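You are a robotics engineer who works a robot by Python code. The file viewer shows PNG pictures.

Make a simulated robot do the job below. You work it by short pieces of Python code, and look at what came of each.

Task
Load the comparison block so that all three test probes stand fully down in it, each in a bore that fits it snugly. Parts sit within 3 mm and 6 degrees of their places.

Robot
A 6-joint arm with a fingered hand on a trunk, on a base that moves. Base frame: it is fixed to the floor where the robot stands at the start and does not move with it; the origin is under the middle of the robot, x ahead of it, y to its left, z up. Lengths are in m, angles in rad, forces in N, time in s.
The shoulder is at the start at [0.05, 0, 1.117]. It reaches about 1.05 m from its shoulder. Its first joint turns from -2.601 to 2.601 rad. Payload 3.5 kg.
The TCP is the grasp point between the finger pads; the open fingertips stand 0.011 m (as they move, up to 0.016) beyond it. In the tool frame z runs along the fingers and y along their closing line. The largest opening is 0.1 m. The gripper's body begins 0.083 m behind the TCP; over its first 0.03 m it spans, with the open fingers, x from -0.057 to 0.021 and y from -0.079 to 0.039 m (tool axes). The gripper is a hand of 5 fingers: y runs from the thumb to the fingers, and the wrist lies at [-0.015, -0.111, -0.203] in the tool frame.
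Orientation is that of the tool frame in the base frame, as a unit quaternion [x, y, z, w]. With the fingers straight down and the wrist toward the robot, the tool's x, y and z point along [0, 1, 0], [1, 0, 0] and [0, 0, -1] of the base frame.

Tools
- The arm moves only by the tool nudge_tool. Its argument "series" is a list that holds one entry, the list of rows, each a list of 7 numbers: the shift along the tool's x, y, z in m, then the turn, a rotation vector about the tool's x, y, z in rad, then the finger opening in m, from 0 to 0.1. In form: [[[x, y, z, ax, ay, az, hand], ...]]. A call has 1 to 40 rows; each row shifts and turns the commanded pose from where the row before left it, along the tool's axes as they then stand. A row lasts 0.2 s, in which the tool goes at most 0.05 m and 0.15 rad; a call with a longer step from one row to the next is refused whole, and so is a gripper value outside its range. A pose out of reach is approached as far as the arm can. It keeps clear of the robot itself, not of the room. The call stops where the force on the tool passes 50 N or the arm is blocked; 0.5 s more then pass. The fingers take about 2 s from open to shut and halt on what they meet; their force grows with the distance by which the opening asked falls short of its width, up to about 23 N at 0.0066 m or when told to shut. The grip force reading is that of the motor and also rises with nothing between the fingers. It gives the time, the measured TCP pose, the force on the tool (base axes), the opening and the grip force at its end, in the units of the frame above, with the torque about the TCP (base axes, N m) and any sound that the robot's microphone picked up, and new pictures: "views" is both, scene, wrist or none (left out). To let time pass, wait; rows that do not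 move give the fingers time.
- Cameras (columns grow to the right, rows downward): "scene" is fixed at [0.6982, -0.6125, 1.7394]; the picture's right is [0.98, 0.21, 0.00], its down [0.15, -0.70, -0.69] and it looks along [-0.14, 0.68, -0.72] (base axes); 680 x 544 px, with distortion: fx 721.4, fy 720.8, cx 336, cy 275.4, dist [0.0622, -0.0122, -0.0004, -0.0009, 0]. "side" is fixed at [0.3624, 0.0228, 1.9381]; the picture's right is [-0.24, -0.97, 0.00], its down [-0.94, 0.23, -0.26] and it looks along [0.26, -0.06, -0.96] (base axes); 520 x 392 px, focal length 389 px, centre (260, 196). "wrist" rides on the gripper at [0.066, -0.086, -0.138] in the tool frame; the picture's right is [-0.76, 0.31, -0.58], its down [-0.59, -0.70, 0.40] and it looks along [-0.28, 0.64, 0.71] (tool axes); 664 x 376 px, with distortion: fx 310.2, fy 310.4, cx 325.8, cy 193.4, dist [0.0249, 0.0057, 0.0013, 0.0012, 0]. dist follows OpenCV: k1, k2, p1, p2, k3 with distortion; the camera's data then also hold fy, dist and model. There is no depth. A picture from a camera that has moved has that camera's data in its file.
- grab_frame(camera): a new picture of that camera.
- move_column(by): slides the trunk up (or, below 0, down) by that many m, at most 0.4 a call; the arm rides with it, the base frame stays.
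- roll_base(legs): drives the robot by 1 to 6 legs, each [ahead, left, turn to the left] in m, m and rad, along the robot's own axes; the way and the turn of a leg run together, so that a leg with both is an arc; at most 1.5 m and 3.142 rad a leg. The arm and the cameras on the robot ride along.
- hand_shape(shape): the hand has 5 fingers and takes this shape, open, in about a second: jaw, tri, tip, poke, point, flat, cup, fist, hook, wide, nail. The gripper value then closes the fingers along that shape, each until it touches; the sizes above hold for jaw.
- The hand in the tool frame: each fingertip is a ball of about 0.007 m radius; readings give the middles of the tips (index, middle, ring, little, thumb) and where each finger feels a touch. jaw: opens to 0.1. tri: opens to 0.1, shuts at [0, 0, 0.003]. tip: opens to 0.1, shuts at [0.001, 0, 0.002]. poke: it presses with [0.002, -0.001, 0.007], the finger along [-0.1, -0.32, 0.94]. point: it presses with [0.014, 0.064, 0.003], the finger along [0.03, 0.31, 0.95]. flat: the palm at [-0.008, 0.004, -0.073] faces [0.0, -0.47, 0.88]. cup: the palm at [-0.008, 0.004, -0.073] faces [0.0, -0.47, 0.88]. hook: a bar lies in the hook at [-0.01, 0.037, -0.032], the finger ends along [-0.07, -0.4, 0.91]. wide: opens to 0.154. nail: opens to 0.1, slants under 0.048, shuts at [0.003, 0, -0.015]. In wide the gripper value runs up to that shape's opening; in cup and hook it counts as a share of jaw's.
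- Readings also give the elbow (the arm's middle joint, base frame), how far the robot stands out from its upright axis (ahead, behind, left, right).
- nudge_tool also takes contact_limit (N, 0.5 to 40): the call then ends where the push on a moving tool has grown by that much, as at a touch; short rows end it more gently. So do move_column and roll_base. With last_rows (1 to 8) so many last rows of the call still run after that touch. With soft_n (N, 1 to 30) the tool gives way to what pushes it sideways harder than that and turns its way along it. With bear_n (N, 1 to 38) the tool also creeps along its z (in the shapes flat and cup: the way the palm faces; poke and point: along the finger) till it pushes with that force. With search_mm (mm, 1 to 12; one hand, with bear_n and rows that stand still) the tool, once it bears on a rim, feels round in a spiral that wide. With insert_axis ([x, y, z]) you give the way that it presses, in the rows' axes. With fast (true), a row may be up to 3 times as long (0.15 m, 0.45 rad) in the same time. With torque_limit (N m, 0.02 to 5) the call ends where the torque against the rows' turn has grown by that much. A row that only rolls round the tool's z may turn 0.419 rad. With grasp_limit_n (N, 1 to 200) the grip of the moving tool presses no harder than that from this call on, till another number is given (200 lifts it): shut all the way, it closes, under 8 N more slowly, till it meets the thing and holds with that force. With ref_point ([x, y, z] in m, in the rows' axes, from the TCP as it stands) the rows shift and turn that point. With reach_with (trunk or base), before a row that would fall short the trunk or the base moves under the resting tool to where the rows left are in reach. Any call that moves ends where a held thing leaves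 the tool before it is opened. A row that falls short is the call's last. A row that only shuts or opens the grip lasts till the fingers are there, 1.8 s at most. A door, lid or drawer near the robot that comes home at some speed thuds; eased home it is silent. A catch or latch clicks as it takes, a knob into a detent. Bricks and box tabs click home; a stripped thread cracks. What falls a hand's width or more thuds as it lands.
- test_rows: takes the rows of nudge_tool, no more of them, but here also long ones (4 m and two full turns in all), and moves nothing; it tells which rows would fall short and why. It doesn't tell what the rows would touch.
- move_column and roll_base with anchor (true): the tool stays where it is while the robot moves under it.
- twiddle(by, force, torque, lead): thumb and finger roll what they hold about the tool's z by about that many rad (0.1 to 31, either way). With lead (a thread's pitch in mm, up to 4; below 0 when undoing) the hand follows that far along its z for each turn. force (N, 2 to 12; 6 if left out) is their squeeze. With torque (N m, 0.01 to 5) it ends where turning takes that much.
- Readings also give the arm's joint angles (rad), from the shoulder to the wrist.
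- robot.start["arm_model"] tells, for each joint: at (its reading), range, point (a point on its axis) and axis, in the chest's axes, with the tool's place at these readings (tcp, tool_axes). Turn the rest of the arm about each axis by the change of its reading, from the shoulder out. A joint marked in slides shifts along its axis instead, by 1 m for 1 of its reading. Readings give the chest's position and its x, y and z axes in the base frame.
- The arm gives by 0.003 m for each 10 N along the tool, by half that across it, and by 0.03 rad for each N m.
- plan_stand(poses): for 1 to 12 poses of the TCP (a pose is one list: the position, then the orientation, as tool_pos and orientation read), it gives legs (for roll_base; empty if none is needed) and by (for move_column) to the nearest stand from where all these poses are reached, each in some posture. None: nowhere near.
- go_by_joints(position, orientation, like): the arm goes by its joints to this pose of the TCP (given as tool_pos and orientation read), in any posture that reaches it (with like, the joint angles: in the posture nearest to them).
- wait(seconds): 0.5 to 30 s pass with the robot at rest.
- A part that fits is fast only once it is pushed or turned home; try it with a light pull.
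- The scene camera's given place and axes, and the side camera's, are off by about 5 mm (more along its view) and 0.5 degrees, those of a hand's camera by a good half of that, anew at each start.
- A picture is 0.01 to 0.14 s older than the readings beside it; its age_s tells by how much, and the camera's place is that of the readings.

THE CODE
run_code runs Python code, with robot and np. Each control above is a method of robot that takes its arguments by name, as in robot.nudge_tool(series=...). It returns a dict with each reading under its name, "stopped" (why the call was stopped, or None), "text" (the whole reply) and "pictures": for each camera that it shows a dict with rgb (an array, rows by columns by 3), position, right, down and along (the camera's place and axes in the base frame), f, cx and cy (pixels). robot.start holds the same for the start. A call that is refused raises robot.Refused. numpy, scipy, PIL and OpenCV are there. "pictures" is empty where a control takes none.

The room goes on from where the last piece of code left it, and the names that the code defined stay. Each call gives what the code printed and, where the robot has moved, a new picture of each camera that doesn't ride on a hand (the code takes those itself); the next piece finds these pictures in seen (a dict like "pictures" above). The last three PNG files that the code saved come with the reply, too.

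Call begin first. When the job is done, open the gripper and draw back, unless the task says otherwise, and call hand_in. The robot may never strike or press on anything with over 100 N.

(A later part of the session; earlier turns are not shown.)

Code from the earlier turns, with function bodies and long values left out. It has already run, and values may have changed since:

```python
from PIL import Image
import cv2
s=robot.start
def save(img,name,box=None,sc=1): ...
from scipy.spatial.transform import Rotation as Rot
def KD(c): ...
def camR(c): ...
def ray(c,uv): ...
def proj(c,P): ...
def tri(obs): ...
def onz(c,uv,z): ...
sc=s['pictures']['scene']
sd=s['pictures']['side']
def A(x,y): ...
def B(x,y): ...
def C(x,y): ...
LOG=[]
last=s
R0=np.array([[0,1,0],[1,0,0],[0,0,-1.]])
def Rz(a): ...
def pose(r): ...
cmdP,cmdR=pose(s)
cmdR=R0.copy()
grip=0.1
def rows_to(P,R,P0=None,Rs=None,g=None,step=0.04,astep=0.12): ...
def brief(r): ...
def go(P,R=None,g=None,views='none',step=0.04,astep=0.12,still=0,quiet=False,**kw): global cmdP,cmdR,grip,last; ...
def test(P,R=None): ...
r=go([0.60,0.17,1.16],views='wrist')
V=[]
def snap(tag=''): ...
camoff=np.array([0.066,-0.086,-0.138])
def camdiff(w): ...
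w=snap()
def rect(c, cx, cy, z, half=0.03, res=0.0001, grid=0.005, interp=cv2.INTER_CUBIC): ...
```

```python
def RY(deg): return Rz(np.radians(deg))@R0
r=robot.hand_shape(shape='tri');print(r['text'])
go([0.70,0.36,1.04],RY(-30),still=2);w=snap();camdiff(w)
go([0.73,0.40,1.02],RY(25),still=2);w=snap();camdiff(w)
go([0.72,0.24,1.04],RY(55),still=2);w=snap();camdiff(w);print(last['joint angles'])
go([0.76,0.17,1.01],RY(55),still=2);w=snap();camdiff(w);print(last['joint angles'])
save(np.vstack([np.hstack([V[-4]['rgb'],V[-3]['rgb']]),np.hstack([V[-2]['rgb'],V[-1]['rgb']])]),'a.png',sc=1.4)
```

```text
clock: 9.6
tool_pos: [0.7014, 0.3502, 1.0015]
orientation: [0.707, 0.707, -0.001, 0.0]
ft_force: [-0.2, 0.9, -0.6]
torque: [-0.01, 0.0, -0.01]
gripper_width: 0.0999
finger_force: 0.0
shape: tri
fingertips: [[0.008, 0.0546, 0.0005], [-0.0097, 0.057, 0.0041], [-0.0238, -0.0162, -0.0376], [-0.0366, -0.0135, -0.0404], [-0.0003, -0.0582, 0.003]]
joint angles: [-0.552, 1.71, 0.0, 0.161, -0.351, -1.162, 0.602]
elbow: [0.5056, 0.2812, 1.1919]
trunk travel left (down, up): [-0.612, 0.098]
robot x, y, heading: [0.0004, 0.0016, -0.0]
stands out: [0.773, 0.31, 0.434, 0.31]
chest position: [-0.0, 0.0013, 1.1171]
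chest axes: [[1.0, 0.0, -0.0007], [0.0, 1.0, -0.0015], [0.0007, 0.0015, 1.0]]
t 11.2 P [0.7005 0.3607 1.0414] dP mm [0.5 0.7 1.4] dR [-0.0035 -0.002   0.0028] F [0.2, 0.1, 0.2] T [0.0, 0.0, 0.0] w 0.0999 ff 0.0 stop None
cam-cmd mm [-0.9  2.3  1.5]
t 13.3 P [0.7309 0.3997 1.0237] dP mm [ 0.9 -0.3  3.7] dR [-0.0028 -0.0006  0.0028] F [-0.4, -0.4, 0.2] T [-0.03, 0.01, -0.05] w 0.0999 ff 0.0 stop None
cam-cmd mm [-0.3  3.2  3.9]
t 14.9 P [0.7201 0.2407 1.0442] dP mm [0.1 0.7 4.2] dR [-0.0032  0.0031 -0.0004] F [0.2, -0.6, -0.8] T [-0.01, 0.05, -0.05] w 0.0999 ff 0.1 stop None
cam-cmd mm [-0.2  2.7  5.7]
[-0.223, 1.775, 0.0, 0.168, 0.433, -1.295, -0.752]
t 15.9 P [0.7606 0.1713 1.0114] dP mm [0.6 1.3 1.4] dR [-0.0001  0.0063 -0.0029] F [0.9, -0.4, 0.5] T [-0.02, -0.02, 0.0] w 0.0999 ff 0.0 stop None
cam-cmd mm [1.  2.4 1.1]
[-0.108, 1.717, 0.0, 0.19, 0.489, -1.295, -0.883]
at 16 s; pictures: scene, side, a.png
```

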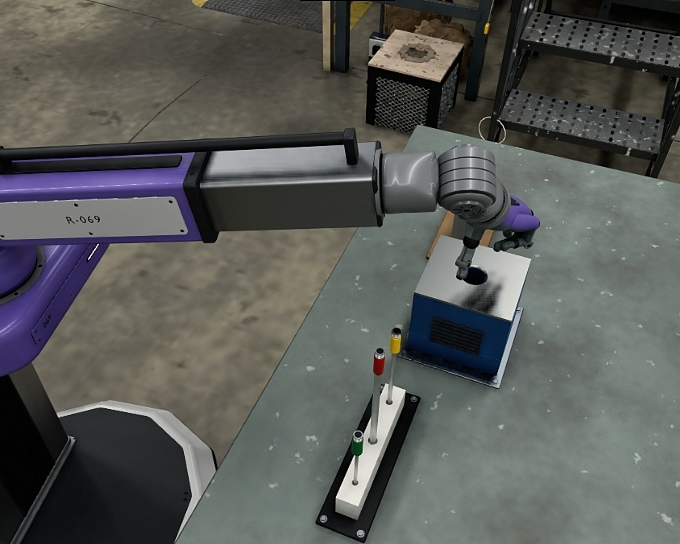

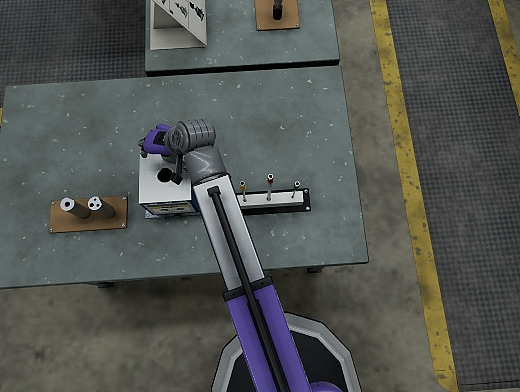

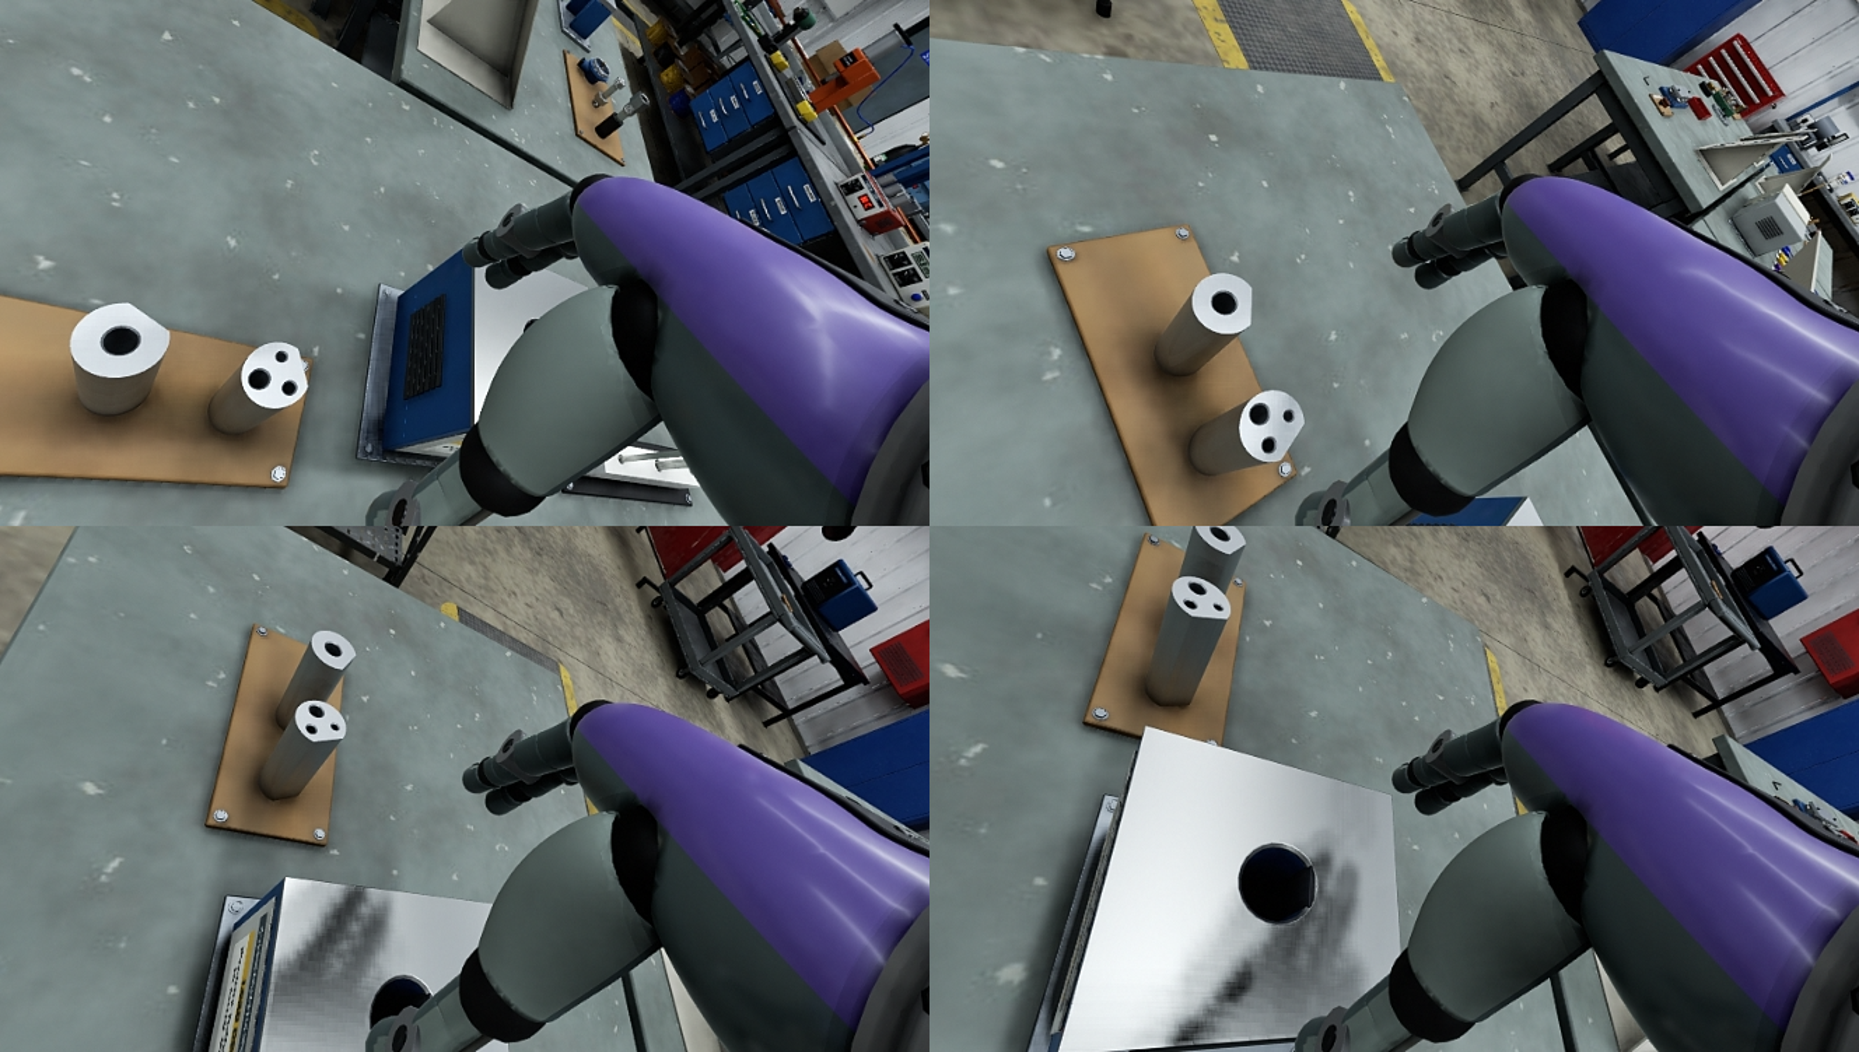

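```python
go([0.76,0.15,1.12],RY(30),still=2);w=snap();camdiff(w)
go([0.66,-0.06,1.12],RY(0),still=2);w=snap();camdiff(w)
go([0.63,-0.18,1.11],RY(0),still=2);w=snap();camdiff(w)
go([0.66,-0.24,1.09],RY(35),still=2);w=snap();camdiff(w)
save(np.vstack([np.hstack([V[-4]['rgb'],V[-3]['rgb']]),np.hstack([V[-2]['rgb'],V[-1]['rgb']])]),'a.png',sc=1.4)
```

```text
t 17.4 P [0.762  0.1538 1.1228] dP mm [2.  3.8 2.8] dR [-0.0007  0.0027  0.0044] F [0.1, 0.2, -0.2] T [-0.01, 0.01, -0.02] w 0.0999 ff 0.0 stop None
cam-cmd mm [1.5 4.  2.9]
t 20.1 P [ 0.6575 -0.0609  1.1236] dP mm [-2.5 -0.9  3.6] dR [-0.0028  0.0028  0.    ] F [-0.7, 0.6, 0.0] T [-0.01, 0.01, 0.04] w 0.0999 ff 0.2 stop None
cam-cmd mm [-3.   2.   4.4]
t 21.4 P [ 0.6263 -0.1809  1.1143] dP mm [-3.7 -0.9  4.3] dR [0.     0.0028 0.    ] F [0.7, -0.3, 0.0] T [-0.02, 0.01, 0.02] w 0.0999 ff 0.1 stop None
cam-cmd mm [-5.2 -0.   6.4]
t 23.0 P [ 0.6602 -0.2389  1.0929] dP mm [0.2 1.1 2.9] dR [ 0.      0.     -0.0005] F [-0.1, -0.8, 1.0] T [0.01, -0.01, 0.0] w 0.0999 ff 0.0 stop None
cam-cmd mm [-2.2  2.3  3.5]
at 23 s; pictures: scene, side, a.png
```

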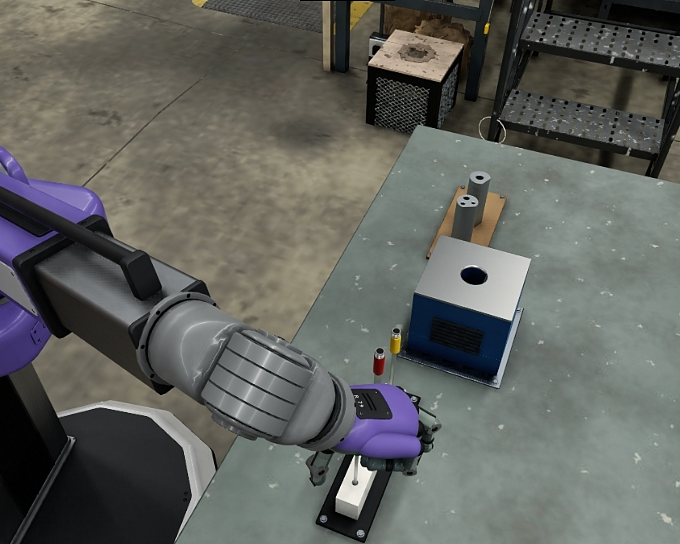

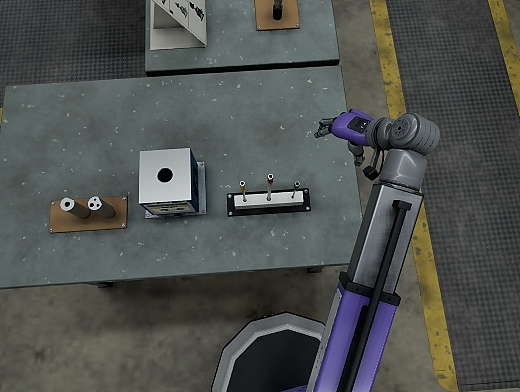

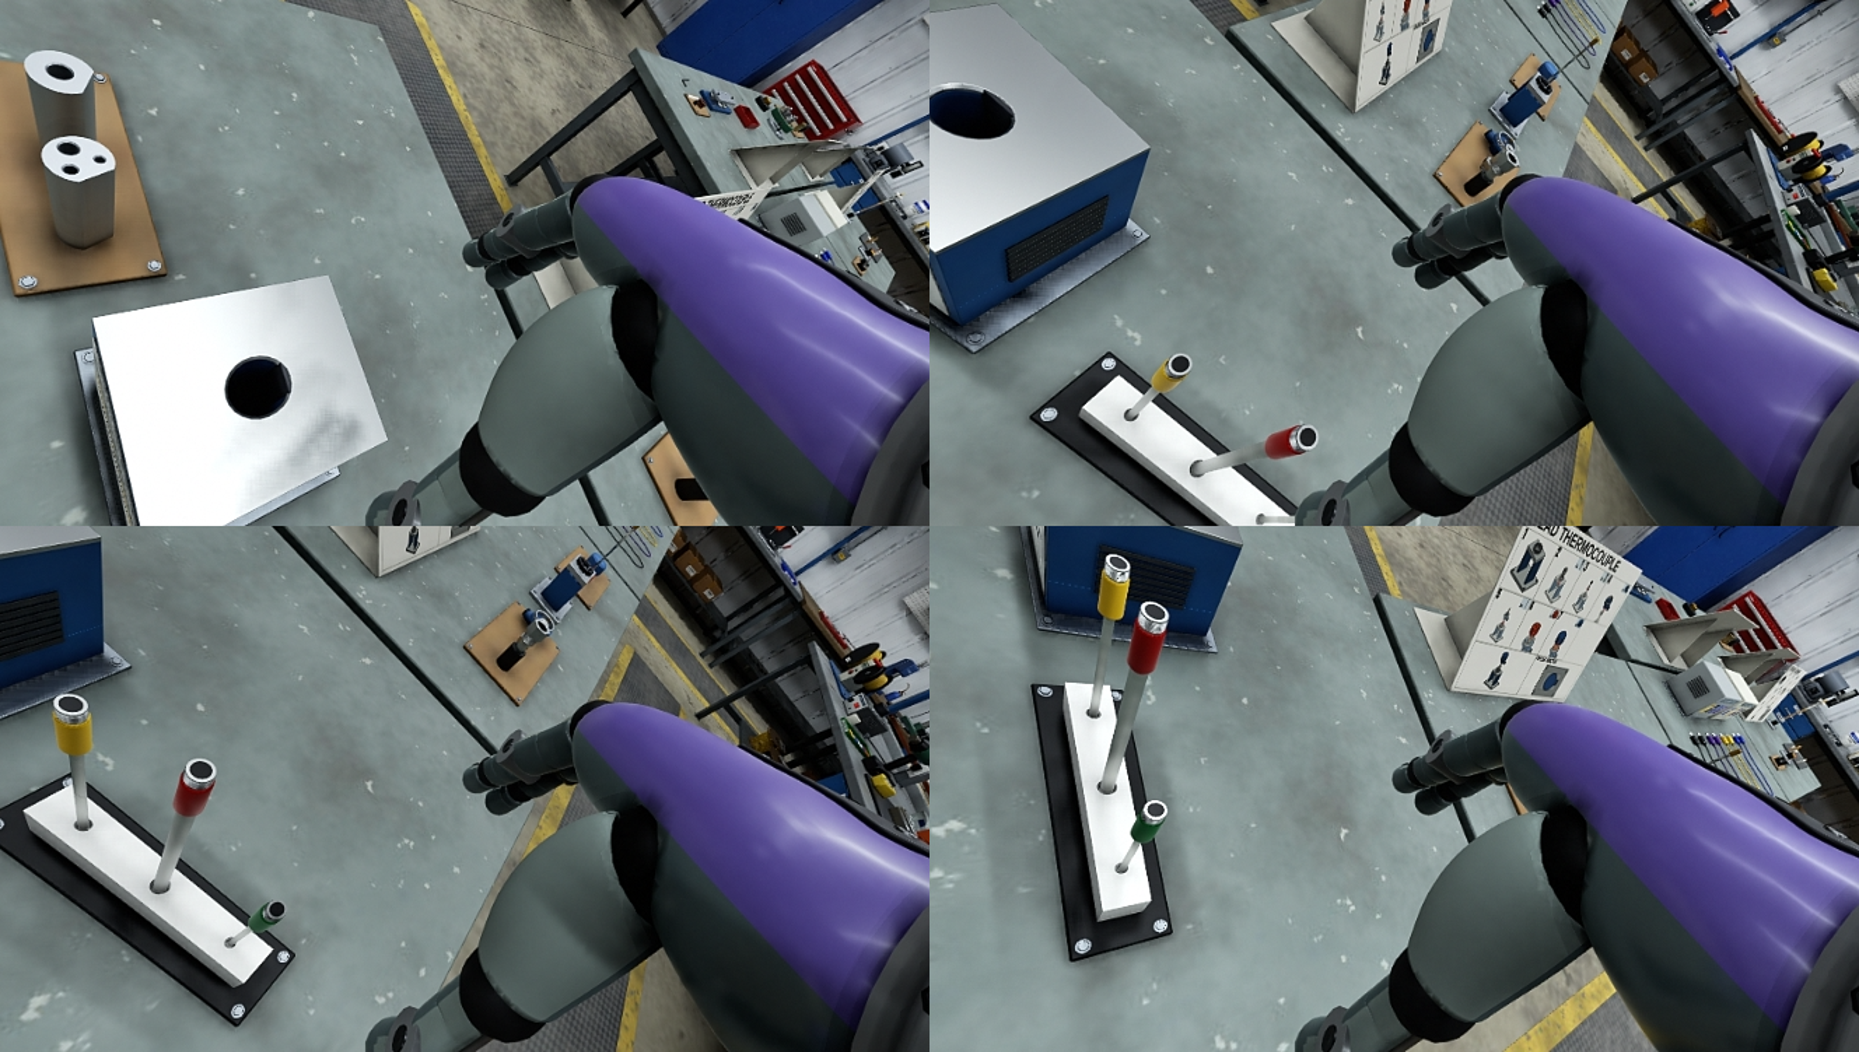

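```python
from scipy import ndimage as ndi
from scipy.optimize import least_squares
import time
# hand mask in the wrist picture
hm=np.zeros((376,664),np.uint8)
cv2.fillPoly(hm,[np.array([[255,376],[258,350],[322,312],[335,270],[365,228],[340,212],[325,190],[330,168],[365,143],[405,128],[430,118],[480,125],[560,165],[664,228],[664,376]])],1)
def speckles(c,mask=None,z=0.795):
    rgb=c['rgb'].astype(np.float32); g=rgb.mean(2)
    med=cv2.medianBlur(c['rgb'],15).astype(np.float32); bg=med.mean(2)
    tab=(med[...,1]>med[...,0]+3)&(med[...,1]>med[...,2]-3)&(bg>60)&(bg<190)&(med[...,1]<med[...,0]+30)
    d=cv2.GaussianBlur(g-bg,(0,0),0.8)
    bad=(~tab)|(d<-18)
    if mask is not None: bad|=mask>0
    bad=cv2.dilate(bad.astype(np.uint8),np.ones((9,9),np.uint8))>0
    lab,n=ndi.label(d>8)
    out=[]
    for i,sl in enumerate(ndi.find_objects(lab)):
        m=lab[sl]==i+1
        if m.sum()<4 or m.sum()>150 or bad[sl][m].any() or d[sl][m].max()<16: continue
        wt=(d[sl]-6)*m; yy,xx=np.mgrid[sl]
        uv=np.array([(wt*xx).sum(),(wt*yy).sum()])/wt.sum()
        if uv[0]<5 or uv[1]<5 or uv[0]>g.shape[1]-6 or uv[1]>g.shape[0]-6: continue
        o,dd=ray(c,uv)
        if dd[2]>-0.4: continue
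        P=onz(c,uv,z)
        if not(0.5<P[0]<1.15 and -0.35<P[1]<0.8): continue
        out.append((uv,P))
    return out
def darkblob(c,P,rad,srch=0.004):
    # centre of a dark round spot lying in the horizontal plane through P
    half=rad+srch+0.002;res=0.0002
    uv=proj(c,P)[0]
    H,W=c['rgb'].shape[:2]
    if not(8<uv[0]<W-8 and 8<uv[1]<H-8): return None
    if np.dot(np.array(P)-c['position'],c['along'])<0.05: return None
    if W==664 and hm[int(uv[1]),int(uv[0])]: return None
    im=rect(c,P[0],P[1],P[2],half,res,0,cv2.INTER_LINEAR).astype(np.float32).mean(2)
    n=im.shape[0];k=int((rad+0.0016)/res);yy,xx=np.mgrid[-k:k+1,-k:k+1];rr=np.hypot(xx,yy)*res
    T=np.where(rr<rad,-1./(rr<rad).sum(),0)+np.where((rr>=rad)&(rr<rad+0.0016),1./((rr>=rad)&(rr<rad+0.0016)).sum(),0)
    sco=cv2.filter2D(im,-1,T.astype(np.float32)); sco=cv2.GaussianBlur(sco,(0,0),1.5)
    yy,xx=np.mgrid[:n,:n];sco[np.hypot(xx-n/2+.5,yy-n/2+.5)*res>srch]=-1e3
    i,j=np.unravel_index(sco.argmax(),sco.shape)
    if sco[i,j]<45: return None
    Q=np.array([P[0]-((i+.5)*res-half),P[1]-((j+.5)*res-half),P[2]])
    return proj(c,Q)[0],Q,sco[i,j]
cams=[dict(sc),dict(sd)]+V
SP=[speckles(c,hm if i>1 else None) for i,c in enumerate(cams)]
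print([len(x) for x in SP])
F={'big':([0.722,0.403,0.912],0.0055),'mid':([0.717,0.387,0.912],0.004),'small':([0.7355,0.3925,0.912],0.0033),'ins1':([0.741,0.469,0.912],0.007),
   'yel':([0.652,-0.004,1.008],0.0045),'red':([0.640,-0.072,1.049],0.0045),'grn':([0.628,-0.143,0.970],0.0045)}
for k,(P,rad) in F.items():
    obs=[]
    for i,c in enumerate(cams):
        b=darkblob(c,P,rad,0.006)
        if b: obs.append((i,b[0]))
    wo=[(cams[i],uv) for i,uv in obs if i>1]
    print(k,[i for i,_ in obs],*tri(wo))
```

```text
[67, 66, 36, 27, 23, 29, 29, 28, 28, 25, 35, 31, 36, 43]
big [0, 1, 2, 3, 5, 6, 7, 8, 9, 10] [0.7205 0.4031 0.9168] [array([-0.6, -1.2]), array([0.9, 0.3]), array([ 1.7, -1. ]), array([-0. , -3.9]), array([-0.9,  0.5]), array([-2.,  1.]), array([-2.6, -1.2]), array([-0.1,  0.2])]
mid [0, 1, 2, 3, 5, 6, 7, 8, 9, 10] [0.7157 0.3866 0.9169] [array([-0.5, -1. ]), array([0.8, 0.2]), array([ 1.3, -1. ]), array([-0.1, -3.8]), array([-0.8,  0.6]), array([-2. ,  1.2]), array([-2.7, -1.3]), array([-0.1,  0. ])]
small [0, 1, 2, 3, 5, 6, 7, 8, 9, 10] [0.7337 0.392  0.9171] [array([-0.5, -1.2]), array([0.7, 0.1]), array([ 1.5, -0.6]), array([-0.2, -3.7]), array([-0.9,  0.5]), array([-1.8,  1.3]), array([-2.4, -1.2]), array([-0.1,  0.2])]
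ins1 [0, 1, 2, 5, 6, 7, 8, 10] [0.7379 0.467  0.9176] [array([-1.1, -1.5]), array([ 2.2, -0.4]), array([ 0.8, -3.7]), array([-1.2,  0.8]), array([-2.2,  0.7]), array([-0.9, -0.2])]
yel [0, 1, 11, 12, 13] [ 0.6525 -0.0052  1.009 ] [array([0.2, 0.7]), array([-0.9, -1.5]), array([0.1, 0.9])]
red [0, 1, 11, 12, 13] [ 0.6404 -0.0744  1.0497] [array([0.3, 0.8]), array([-0.8, -1.5]), array([0.1, 1. ])]
grn [0, 1, 12, 13] [ 0.6284 -0.147   0.9747] [array([ 0.4, -0.5]), array([-0.7,  0.2])]
at 23 s; pictures: none, as the robot has not moved
```

```python
def withpose(c,dr,dp):
    c2=dict(c);R=Rot.from_rotvec(dr).as_matrix()@camR(c)
    c2['right'],c2['down'],c2['along']=R.T;c2['position']=np.array(c['position'])+dp;return c2
def mount(c,m):
    R=camR(c);return withpose(c,R@m[:3],R@m[3:6])
def associate(cs,z,tol):
    allp=[(i,uv,onz(cs[i],uv,z)) for i,sp in enumerate(SP) for uv,_ in sp]
    from scipy.cluster.hierarchy import fcluster,linkage
    X=np.array([p[2][:2] for p in allp]);lab=fcluster(linkage(X,'average'),tol,'distance')
    tr=[]
    for l in set(lab):
        o=[allp[i] for i in np.where(lab==l)[0]]
        ids=[a[0] for a in o]
        o=[a for a in o if ids.count(a[0])==1]
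        if len(o)>=3: tr.append((np.mean([a[2] for a in o],0),[(a[0],a[1]) for a in o]))
    return tr
def BA(tr,named,z0):
    nc=len(cams);nt=len(tr);names=list(named)
    obs=[[] for _ in cams]
    for j,(P,o) in enumerate(tr):
        for i,uv in o: obs[i].append((j,uv,0.5))
    for j,k in enumerate(names):
        for i,uv in named[k][1]: obs[i].append((nt+j,uv,0.35))
    idx=[np.array([a[0] for a in o]) for o in obs];UV=[np.array([a[1] for a in o]) for o in obs];SG=[np.array([a[2] for a in o])[:,None] for o in obs]
    def unpack(x):
        m=x[:6];d=x[6:6+6*nc].reshape(nc,6);z=x[6+6*nc];k=7+6*nc
        P=np.vstack([np.c_[x[k:k+2*nt].reshape(nt,2),np.full(nt,z)],x[k+2*nt:].reshape(-1,3)])
        cs=[withpose(c if i<2 else mount(c,m),d[i,:3],d[i,3:]) for i,c in enumerate(cams)]
        return m,d,z,P,cs
    def f(x):
        m,d,z,P,cs=unpack(x);res=[]
        for i,c in enumerate(cs):
            e=((proj(c,P[idx[i]])-UV[i])/SG[i]); nn=np.linalg.norm(e,axis=1,keepdims=True)+1e-9
            res.append((e*np.sqrt(4*np.log1p(nn**2/4))/nn).ravel())
        res+= [m[:3]/0.006,m[3:]/0.003,(d[:2,:3]/0.009).ravel(),(d[:2,3:]/0.006).ravel(),(d[2:,:3]/0.002).ravel(),(d[2:,3:]/0.001).ravel()]
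        return np.concatenate(res)
    x0=np.r_[np.zeros(6+6*nc),z0,np.array([t[0][:2] for t in tr]).ravel(),np.array([named[k][0] for k in names]).ravel()]
    so=least_squares(f,x0,x_scale=0.001,max_nfev=25)
    m,d,z,P,cs=unpack(so.x)
    print('mount',m,'z',z,'cost',so.cost,'n',len(so.fun))
    for i,c in enumerate(cs): print(i,len(idx[i]),'med px',np.round(np.median(np.linalg.norm(proj(c,P[idx[i]])-UV[i],axis=1)),2),'rot mrad',np.round(d[i,:3]*1e3,1),'mm',np.round(d[i,3:]*1e3,1))
    return m,z,cs,{k:P[nt+j] for j,k in enumerate(names)},P[:nt]
def getnamed(cs,F,srch):
    named={}
    for k,(P,rad) in F.items():
        obs=[]
        for i,c in enumerate(cs):
            b=darkblob(c,P,rad,srch)
            if b: obs.append((i,b[0]))
        named[k]=(np.array(P),obs)
    return named
F={'big':([0.7205,0.4031,0.917],0.0055),'mid':([0.7157,0.3866,0.917],0.004),'small':([0.7337,0.392,0.917],0.0033),'ins1':([0.738,0.467,0.917],0.007),
   'yel':([0.6525,-0.005,1.009],0.0045),'red':([0.640,-0.074,1.050],0.0045),'grn':([0.628,-0.147,0.974],0.0045)}
t0=time.time()
tr=associate(cams,0.80,0.008);print(len(tr))
mnt,zt,cs,NP,TP=BA(tr,getnamed(cams,F,0.006),0.80);print(NP,time.time()-t0)
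```

```text
74
mount [-0.0034 -0.0053  0.0046 -0.0022 -0.0017  0.0015] z 0.79808061891047 cost 34.01567114808926 n 944
0 26 med px 0.2 rot mrad [ 1.2 -6.4  6.7] mm [ 1.9 -1.5  4.5]
1 55 med px 0.12 rot mrad [-0.1 -1.6 -0.4] mm [-3.7  0.6  2.1]
2 38 med px 0.07 rot mrad [ 0.7  1.  -1.3] mm [-0.   0.4  0.2]
3 25 med px 0.08 rot mrad [-0.1  0.3  0.4] mm [-0.6 -0.2 -0.3]
4 20 med px 0.07 rot mrad [0.6 0.2 0.3] mm [ 0.1  0.2 -0.2]
5 29 med px 0.05 rot mrad [-0.7 -0.  -1.2] mm [ 0.5 -0.7 -0.3]
6 30 med px 0.06 rot mrad [ 0.2 -0.1  0.3] mm [0.3 0.3 0.3]
7 23 med px 0.08 rot mrad [-0.1 -0.3  0.3] mm [-0.  -0.2 -0. ]
8 27 med px 0.08 rot mrad [-0.6  0.   1.3] mm [ 0.2 -0.2 -0.4]
9 27 med px 0.08 rot mrad [0.9 1.1 0.3] mm [-0.9  0.8  0.5]
10 33 med px 0.08 rot mrad [-0.8 -0.8 -0.6] mm [ 0.2 -0.3 -0.1]
11 31 med px 0.07 rot mrad [-1.1 -0.5 -0.1] mm [-0.5 -0.7  0.2]
12 29 med px 0.06 rot mrad [1.2 0.5 1.2] mm [ 0.5  0.9 -0.4]
13 34 med px 0.09 rot mrad [ 0.6 -0.7 -1.2] mm [ 0.3 -0.2  0.3]
{'big': array([0.7199, 0.4061, 0.9151]), 'mid': array([0.715 , 0.3896, 0.9153]), 'small': array([0.733 , 0.3949, 0.9154]), 'ins1': array([0.7381, 0.4701, 0.9153]), 'yel': array([ 0.6524, -0.0021,  1.0083]), 'red': array([ 0.6403, -0.0712,  1.0485]), 'grn': array([ 0.6295, -0.1426,  0.9683])} 17.131301164627075
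at 23 s; pictures: none, as the robot has not moved
```

```python
SC,SD=cs[0],cs[1]
offs=[];rots=[]
for w in V:
    P,R=pose(w['r']);c=mount(w,mnt)
    offs.append(R.T@(c['position']-P));rots.append(R.T@camR(c))
camT=np.mean(offs,0);camRT=Rot.from_matrix(rots).mean().as_matrix();print(camT,np.std(offs,0),camRT)
def toolpose(c):
    R=camR(c)@camRT.T;return c['position']-R@camT,R
for c in cs[2:]:
    P,R=toolpose(c);print(np.round((P-c['cmdP'])*1e3,1),np.round(Rot.from_matrix(R@c['cmdR'].T).as_rotvec()*1e3,1),np.round((P-c['r']['tool_pos'])*1e3,1))
def edges_line(c,A,B,n=30,wd=4):
    # subpixel edge points near the picture of the segment A-B
    pts=[];g=c['rgb'].astype(np.float32).mean(2);H,W=g.shape
    for t in np.linspace(0.08,0.92,n):
        p,q=proj(c,[A+(B-A)*t,A+(B-A)*(t+0.01)]);d=(q-p)/np.linalg.norm(q-p);nn=np.array([-d[1],d[0]])
        if not(6<p[0]<W-6 and 6<p[1]<H-6) or (W==664 and hm[int(p[1]),int(p[0])]): continue
        ss=np.arange(-wd,wd+.01,0.1);pr=ndi.map_coordinates(g,[(p[1]+ss*nn[1]),(p[0]+ss*nn[0])],order=3)
        gr=np.abs(np.gradient(ndi.gaussian_filter1d(pr,4)));k=gr.argmax()
        if gr[k]>1.2 and 3<k<len(ss)-4: pts.append(p+ss[k]*nn)
    return np.array(pts)
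def sq(x):
    cx,cy,z,a,lx,ly=x
    return [np.array([cx,cy,z])+Rz(a)@np.array([sx*lx/2,sy*ly/2,0]) for sx,sy in((-1,-1),(1,-1),(1,1),(-1,1))]
xb=np.array([0.748,0.193,0.936,np.radians(-10.1),0.148,0.138])
for wd in (5,2):
    Cn=sq(xb);E=[]
    for i in (0,1,2,3,4,9,10,11):
        for e in range(4):
            for uv in edges_line(cs[i],Cn[e],Cn[(e+1)%4],20,wd): E.append((e,)+ray(cs[i],uv))
    def f(x):
        Cn=sq(x);res=[]
        for e,o,d in E:
            nn=np.cross(Cn[(e+1)%4]-Cn[e],d);res.append(np.dot(o-Cn[e],nn)/np.linalg.norm(nn)*1e3)
        return res
    so=least_squares(f,xb,loss='cauchy',f_scale=0.3,x_scale=0.001);xb=so.x;print(xb,np.degrees(xb[3]),np.median(np.abs(so.fun)),len(E))
save(np.hstack([rect(cs[i],xb[0],xb[1],xb[2]) for i in (4,9,10)]),'a.png')
save(np.hstack([rect(cs[i],0.723,0.398,0.9153) for i in (5,6,7)]),'b.png')
```

```text
[ 0.0699 -0.0851 -0.1371] [0.0008 0.0008 0.0008] [[-0.761  -0.5844 -0.2815]
 [ 0.3063 -0.7063  0.6383]
 [-0.5719  0.3995  0.7165]]
[3.3 2.3 1.2] [0.  1.6 0.2] [-0.7  0.5  0.1]
[1.1 1.7 3.8] [-0.9  2.4  0.2] [-0.3 -1.   1. ]
[-0.4 -2.1  0.7] [0.7 3.9 0.7] [-0.2  0.8  0.1]
[ 1.8 -0.3  1.7] [-1.   2.4 -0.9] [ 0.5 -0.8  0.1]
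[-0.6  0.6  1.4] [-2.8 -1.4  1.2] [-1.1 -0.1  0. ]
[1.1 1.6 3.3] [-3.3 -0.8  2.5] [ 0.2  1.9 -0.4]
[1.3 1.7 4.2] [-2.2  2.8 -0.4] [1.2 1.  0. ]
[1.1 2.4 0.3] [-1.2  5.4 -1.2] [ 0.5  1.1 -1.1]
[2.5 3.1 1.7] [0.9 3.5 3. ] [ 0.5 -0.7 -1.1]
[-3.4 -0.7  3.7] [-2.4  2.8 -0.6] [-0.9  0.2  0.1]
[-4.4 -0.7  5.1] [-0.2  2.   0.6] [-0.7  0.2  0.8]
[-0.6  1.1  3. ] [-0.7  0.7  0.7] [-0.8  0.   0.1]
[ 0.7478  0.1942  0.9379 -0.1731  0.1497  0.1397] -9.920701847366962 0.1566091650710469 550
[ 0.7478  0.1942  0.9379 -0.1732  0.1497  0.1397] -9.924308490151942 0.15243615052628662 543
at 23 s; pictures: a.png, b.png
```

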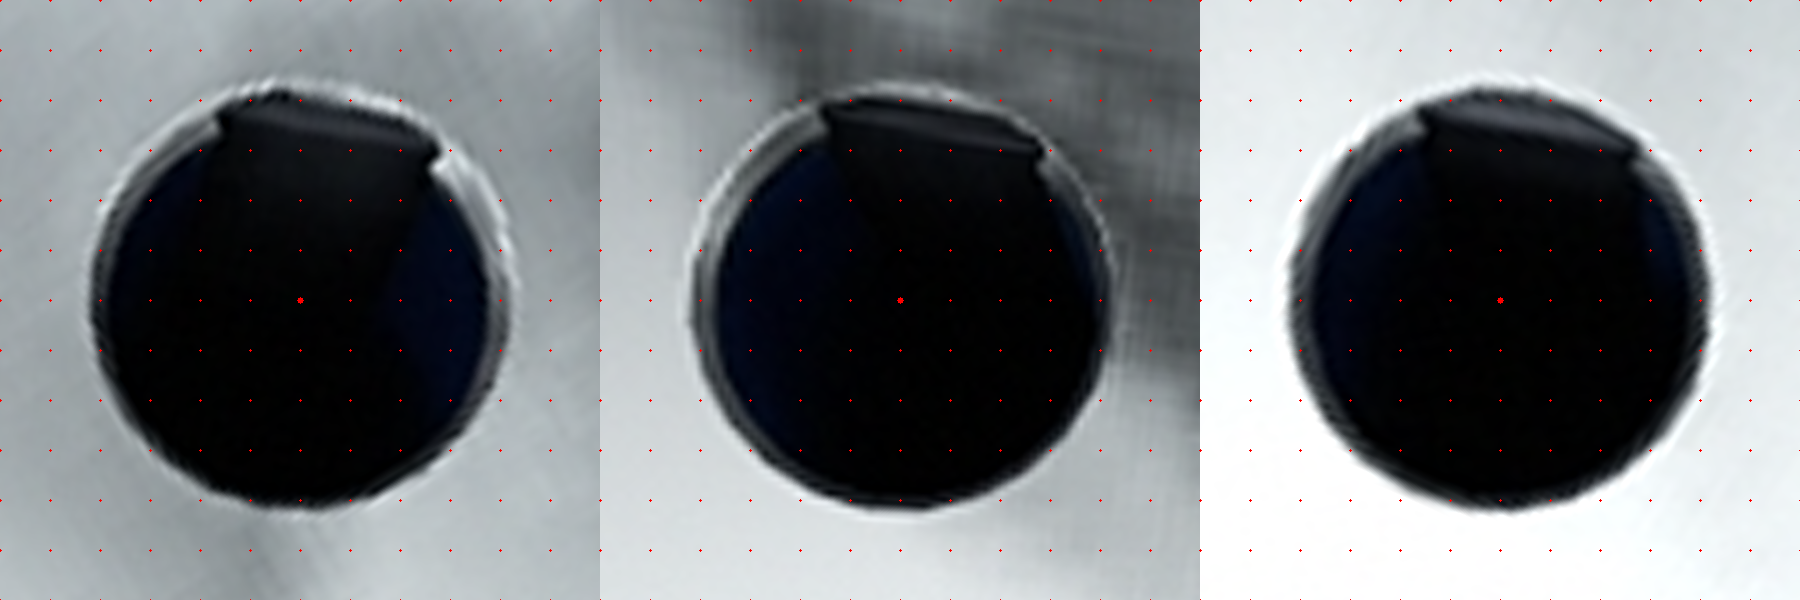

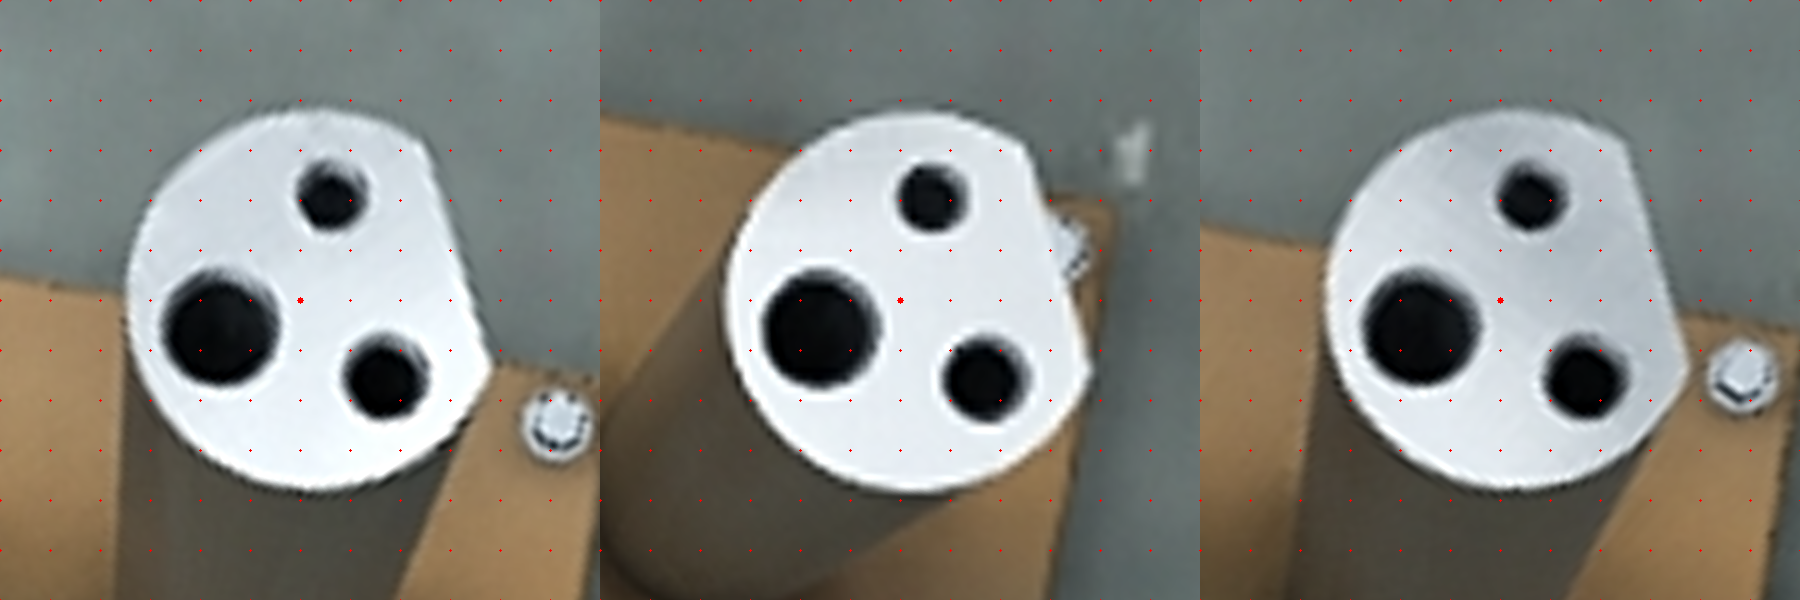

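```python
WELL=xb[:3].copy();KEY=xb[3]
from scipy.spatial import cKDTree
tree=cKDTree(TP[:,:2])
def localize(w,verbose=True,mask=None):
    c0=mount(w,mnt);sp=speckles(c0,hm if mask is None else mask,zt);c=c0
    for tol in (0.004,0.002):
        ob=[]
        for uv,_ in sp:
            d,j=tree.query(onz(c,uv,zt)[:2])
            if d<tol: ob.append((j,uv))
        if len(ob)<4:
            if verbose: print('few speckles',len(ob))
            return c0
        X=TP[[o[0] for o in ob]];U=np.array([o[1] for o in ob])
        def f(x):
            e=(proj(withpose(c0,x[:3],x[3:]),X)-U)/0.2;nn=np.linalg.norm(e,axis=1,keepdims=True)+1e-9
            return np.r_[(e*np.sqrt(4*np.log1p(nn**2/4))/nn).ravel(),x[:3]/0.0015,x[3:]/0.0008]
        so=least_squares(f,np.zeros(6),x_scale=0.001);c=withpose(c0,so.x[:3],so.x[3:])
    if verbose:
        P,R=toolpose(c)
        print(' loc n',len(ob),'px',np.round(np.median(np.linalg.norm(proj(c,X)-U,axis=1)),2),'corr',np.round(so.x*1e3,1),'tool',P,'tool-cmd mm',np.round((P-w['cmdP'])*1e3,1),'mrad',np.round(Rot.from_matrix(R@w['cmdR'].T).as_rotvec()*1e3,1))
    return c
def look(tag='',verbose=True): return localize(snap(tag),verbose)
go([0.70,-0.05,1.13],RY(0))
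go([0.723,0.3965,1.05],RY(0))
go([0.723,0.3965,0.97],RY(0),g=0.07,still=3);c=look()
last=robot.wait(seconds=2);brief(last);c=look()
save(c['rgb'],'a.png',sc=2)
```

```text
t 24.7 P [ 0.7009 -0.049   1.1327] dP mm [0.9 1.  2.7] dR [ 0.     -0.0028 -0.0057] F [0.2, -0.1, -0.1] T [-0.02, -0.02, 0.01] w 0.0999 ff 0.1 stop None
t 28.2 P [0.723  0.3977 1.0523] dP mm [0.  1.2 2.3] dR [-0.0014  0.0014  0.    ] F [-1.0, -0.9, 0.2] T [-0.03, 0.04, -0.01] w 0.0999 ff 0.1 stop None
t 29.5 P [0.7203 0.3988 0.9699] dP mm [-2.7  2.3 -0.1] dR [-0.0014  0.0014  0.    ] F [0.5, 0.6, -0.8] T [-0.01, 0.01, -0.03] w 0.0691 ff 0.2 stop None
 loc n 20 px 0.08 corr [ 0.6  0.4 -1.1 -0.4  0.2 -0.6] tool [0.7211 0.3982 0.9704] tool-cmd mm [-1.9  1.7  0.4] mrad [-1.5  1.4 -1.1]
t 31.5 P [0.7204 0.3987 0.97  ] dP mm [-2.6  2.2  0. ] dR [-0.0014  0.0014  0.    ] F [0.0, 0.4, 0.4] T [0.0, -0.02, -0.01] w 0.0701 ff 0.2 stop None
 loc n 20 px 0.1 corr [ 0.5  0.5 -1.2 -0.4  0.2 -0.5] tool [0.7212 0.3982 0.9705] tool-cmd mm [-1.8  1.7  0.5] mrad [-1.6  1.6 -1.1]
at 32 s; pictures: scene, side, a.png
```

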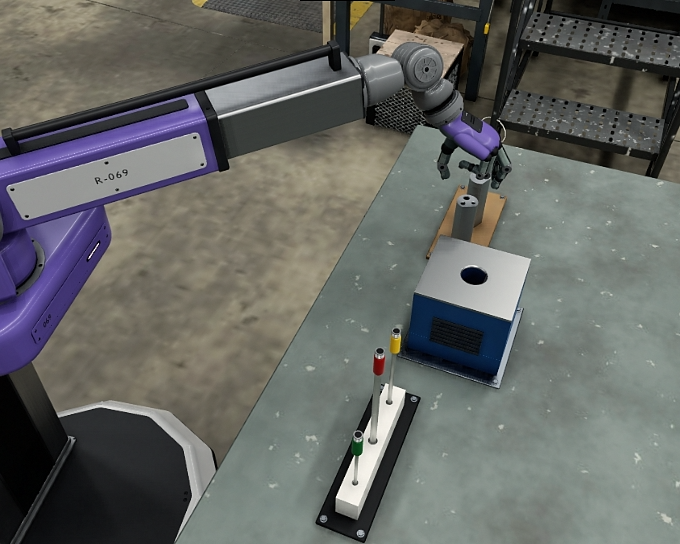

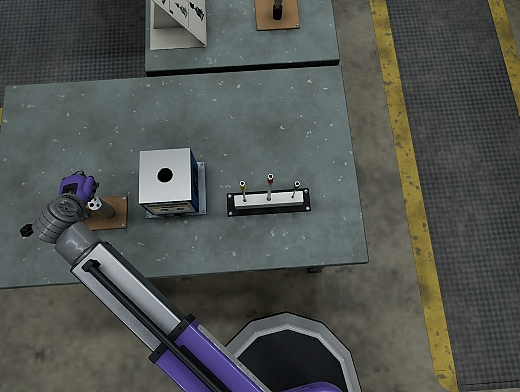

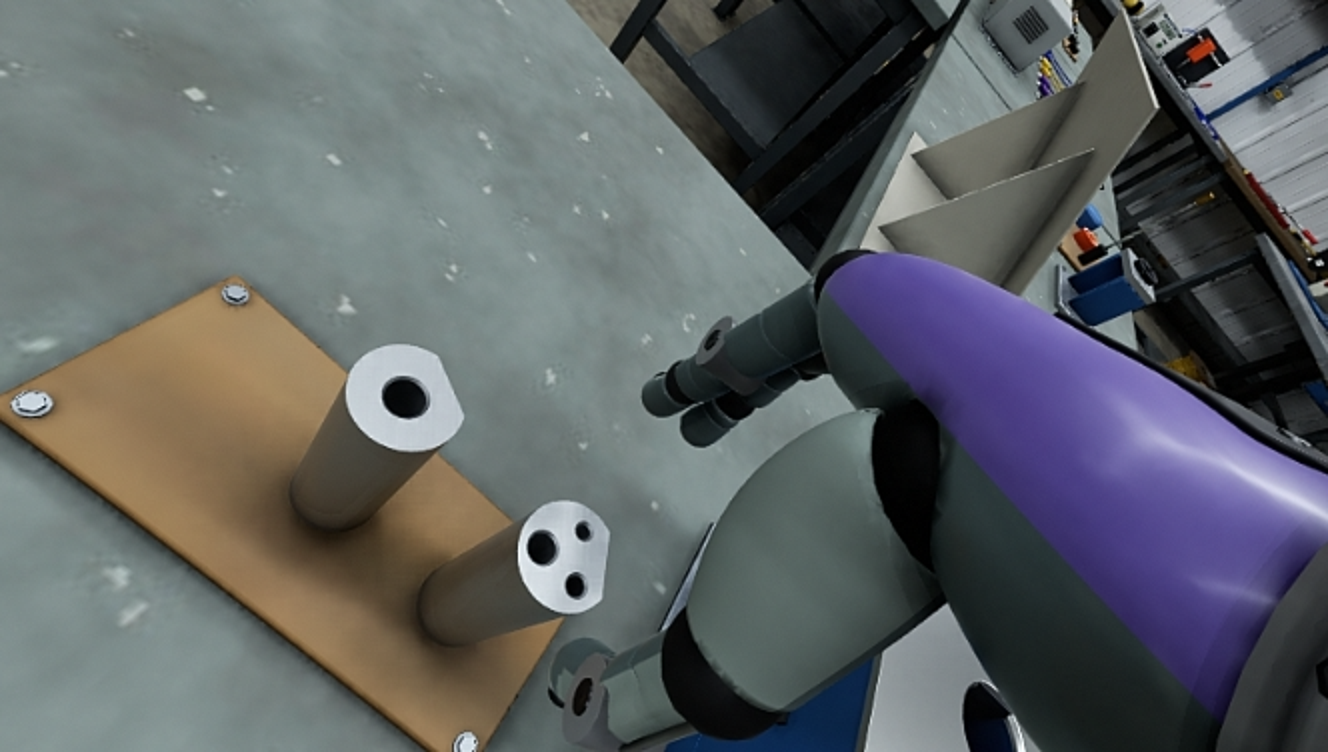

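```python
def edge_at(g,p,nn,wd,thr=1.0,sign=0):
    H,W=g.shape
    if not(wd+1<p[0]<W-wd-2 and wd+1<p[1]<H-wd-2): return None
    ss=np.arange(-wd,wd+.01,0.1);pr=ndi.map_coordinates(g,[(p[1]+ss*nn[1]),(p[0]+ss*nn[0])],order=3,prefilter=False)
    gr=np.gradient(ndi.gaussian_filter1d(pr,3,mode='nearest'));gr=np.abs(gr) if sign==0 else gr*sign;k=gr.argmax()
    if gr[k]>thr and 2<k<len(ss)-3: return p+ss[k]*nn
def gray(c): return ndi.spline_filter(c['rgb'].astype(np.float64).mean(2),3)
def Dout(r,fl,n=48):
    a0=np.arccos(fl/r);a=np.linspace(a0+0.05,2*np.pi-a0-0.05,n)
    P=np.c_[r*np.cos(a),r*np.sin(a),0*a];T=np.c_[-np.sin(a),np.cos(a),0*a]
    h=np.sqrt(r*r-fl*fl);t=np.linspace(-0.85*h,0.85*h,12)
    return np.vstack([P,np.c_[0*t+fl,t,0*t]]),np.vstack([T,np.c_[0*t,0*t+1,0*t]])
xi=np.array([0.723,0.3965,0.9153,np.radians(-72.6),0.019,0.0152])
vs=[cs[i] for i in (3,5,6,7,8,9,10)]+[c]
for wd in (2,1.5):
    P,T=Dout(*xi[4:]);P=P@Rz(xi[3]).T+xi[:3];T=T@Rz(xi[3]).T;E=[]
    for cc in vs:
        g=gray(cc);p=proj(cc,P);q=proj(cc,P+T*1e-4);d=(q-p);d/=np.linalg.norm(d,axis=1,keepdims=True);nn=np.c_[-d[:,1],d[:,0]]
        e=[(k,edge_at(g,p[k],nn[k],wd)) for k in range(len(P))];e=[a for a in e if a[1] is not None]
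        k=np.array([a[0] for a in e]);E.append((cc,k,np.array([a[1] for a in e]),nn[k]))
    def f(x):
        P,T=Dout(*x[4:]);P=P@Rz(x[3]).T+x[:3]
        return np.concatenate([((proj(cc,P[k])-U)*nn).sum(1) for cc,k,U,nn in E])
    so=least_squares(f,xi,loss='cauchy',f_scale=0.3,x_scale=0.001);xi=so.x;print(xi,np.degrees(xi[3]),np.median(np.abs(so.fun)))
BORE={k:Rz(-xi[3])@(NP[k]-xi[:3]) for k in ('big','mid','small')};print(BORE)
def overlay(c,polys,box,scl):
    im=np.array(Image.fromarray(c['rgb']).crop(box).resize((int((box[2]-box[0])*scl),int((box[3]-box[1])*scl)),Image.BICUBIC))
    for P,col in polys:
        uv=(proj(c,P)+0.5-box[:2])*scl-0.5
        for u in uv: cv2.circle(im,(int(round(u[0])),int(round(u[1]))),1,col,-1)
    return im
def ball(c,P,r):
    d=P-c['position'];d/=np.linalg.norm(d);u=np.cross(d,[0,0,1.]);u/=np.linalg.norm(u);v=np.cross(d,u);a=np.linspace(0,2*np.pi,24,endpoint=False)
    return P+r*(np.outer(np.cos(a),u)+np.outer(np.sin(a),v))
P,T=Dout(*xi[4:]);P=P@Rz(xi[3]).T+xi[:3]
tp,tR=toolpose(c)
polys=[(P,(255,0,0)),(P-[0,0,0.112],(0,255,0))]+[(ball(c,tp+tR@np.array(f),0.007),(255,255,0)) for f in last['fingertips']]
save(overlay(c,polys,(180,160,400,376),5),'a.png')
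```

```text
[ 0.7226  0.3966  0.9163 -1.2831  0.0188  0.0149] -73.51770601184323 0.09099866539103174
[ 0.7226  0.3966  0.9163 -1.2813  0.0188  0.0149] -73.4142402034638 0.09592729081187551
{'big': array([-0.0098,  0.0001, -0.0011]), 'mid': array([ 0.0046, -0.0093, -0.001 ]), 'small': array([ 0.0046,  0.0095, -0.0008])}
at 32 s; pictures: a.png
```

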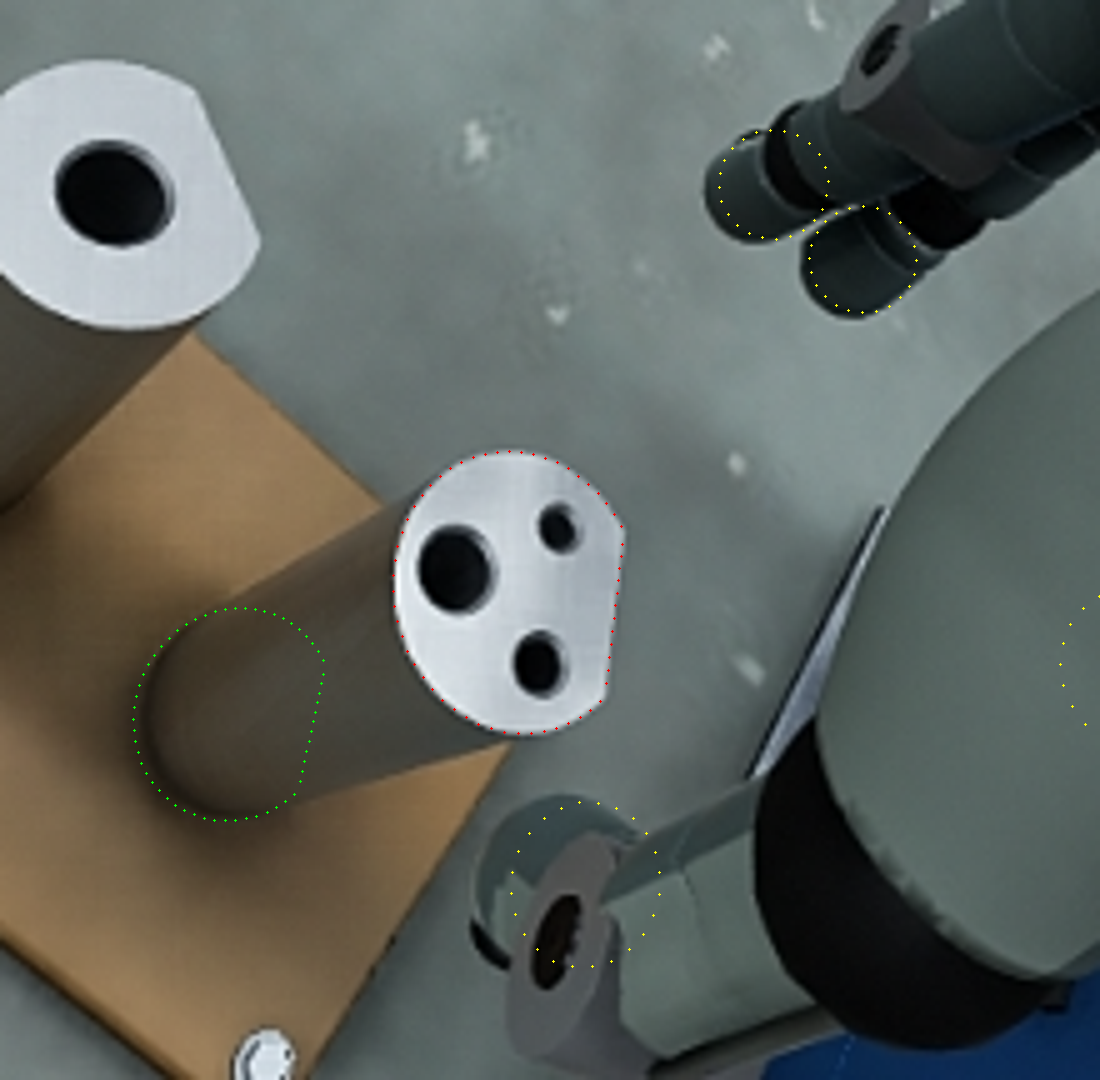

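```python
def fine(T,R=None,tol=0.0005,n=4,**kw):
    T=np.array(T,float)
    for i in range(n):
        c=look(verbose=False);P,Rm=toolpose(c);e=T-P
        print('  fine err mm',np.round(e*1e3,1))
        if np.abs(e).max()<tol or i==n-1: break
        go(cmdP+np.clip(e,-0.006,0.006),still=2,quiet=True,**kw)
    return c
go([0.7226,0.3974,0.935],g=0.06,step=0.01,still=2);c=look()
go([0.7226,0.3974,0.908],step=0.005,contact_limit=3)
c=fine([0.7222,0.3974,0.9075]);print(last['text'])
save(c['rgb'],'a.png',sc=2)
```

```text
t 33.0 P [0.7217 0.3979 0.9372] dP mm [-0.9  0.5  2.2] dR [-0.0014  0.0014  0.    ] F [-0.2, 0.2, 1.1] T [0.02, 0.02, 0.0] w 0.0593 ff 0.0 stop None
 loc n 20 px 0.1 corr [-0.5 -0.4 -1.2 -0.3 -0.2  0.9] tool [0.722  0.3974 0.937 ] tool-cmd mm [-0.6  0.   2. ] mrad [-0.5  0.8 -1.2]
t 34.5 P [0.7228 0.3972 0.9102] dP mm [ 0.2 -0.2  2.2] dR [-0.0014  0.0014  0.    ] F [-0.3, -0.5, -0.6] T [-0.01, 0.0, 0.01] w 0.0592 ff 0.1 stop None
  fine err mm [-0.2 -0.7 -3.2]
  fine err mm [-0.2 -0.5  0.5]
  fine err mm [-0.2 -0.6  0.3]
  fine err mm [-0.4  0.7  0.6]
clock: 36.6
tool_pos: [0.7222, 0.3966, 0.9076]
orientation: [0.707, 0.707, -0.001, 0.0]
ft_force: [0.0, -0.3, -0.3]
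mean force: [-0.17, 0.09, -0.19]
torque: [-0.01, 0.01, 0.0]
gripper_width: 0.0592
finger_force: 0.0
shape: tri
fingertips: [[0.0074, 0.037, 0.0028], [-0.0092, 0.0368, 0.0038], [-0.0228, -0.0167, -0.0408], [-0.0327, -0.0153, -0.0493], [-0.0001, -0.0383, 0.0028]]
joint angles: [-0.595, 1.564, 0.0, 0.197, -0.403, -1.042, 0.709]
elbow: [0.5301, 0.3231, 1.1116]
joints allow a turn about the tool's z of: [1.396, -2.094]
trunk travel left (down, up): [-0.612, 0.098]
robot x, y, heading: [0.0004, 0.0016, -0.0]
stands out: [0.789, 0.31, 0.482, 0.31]
chest position: [0.0002, 0.0016, 1.1157]
chest axes: [[1.0, 0.0, -0.0008], [0.0, 1.0, -0.0016], [0.0008, 0.0016, 1.0]]
at 37 s; pictures: scene, side, a.png
```

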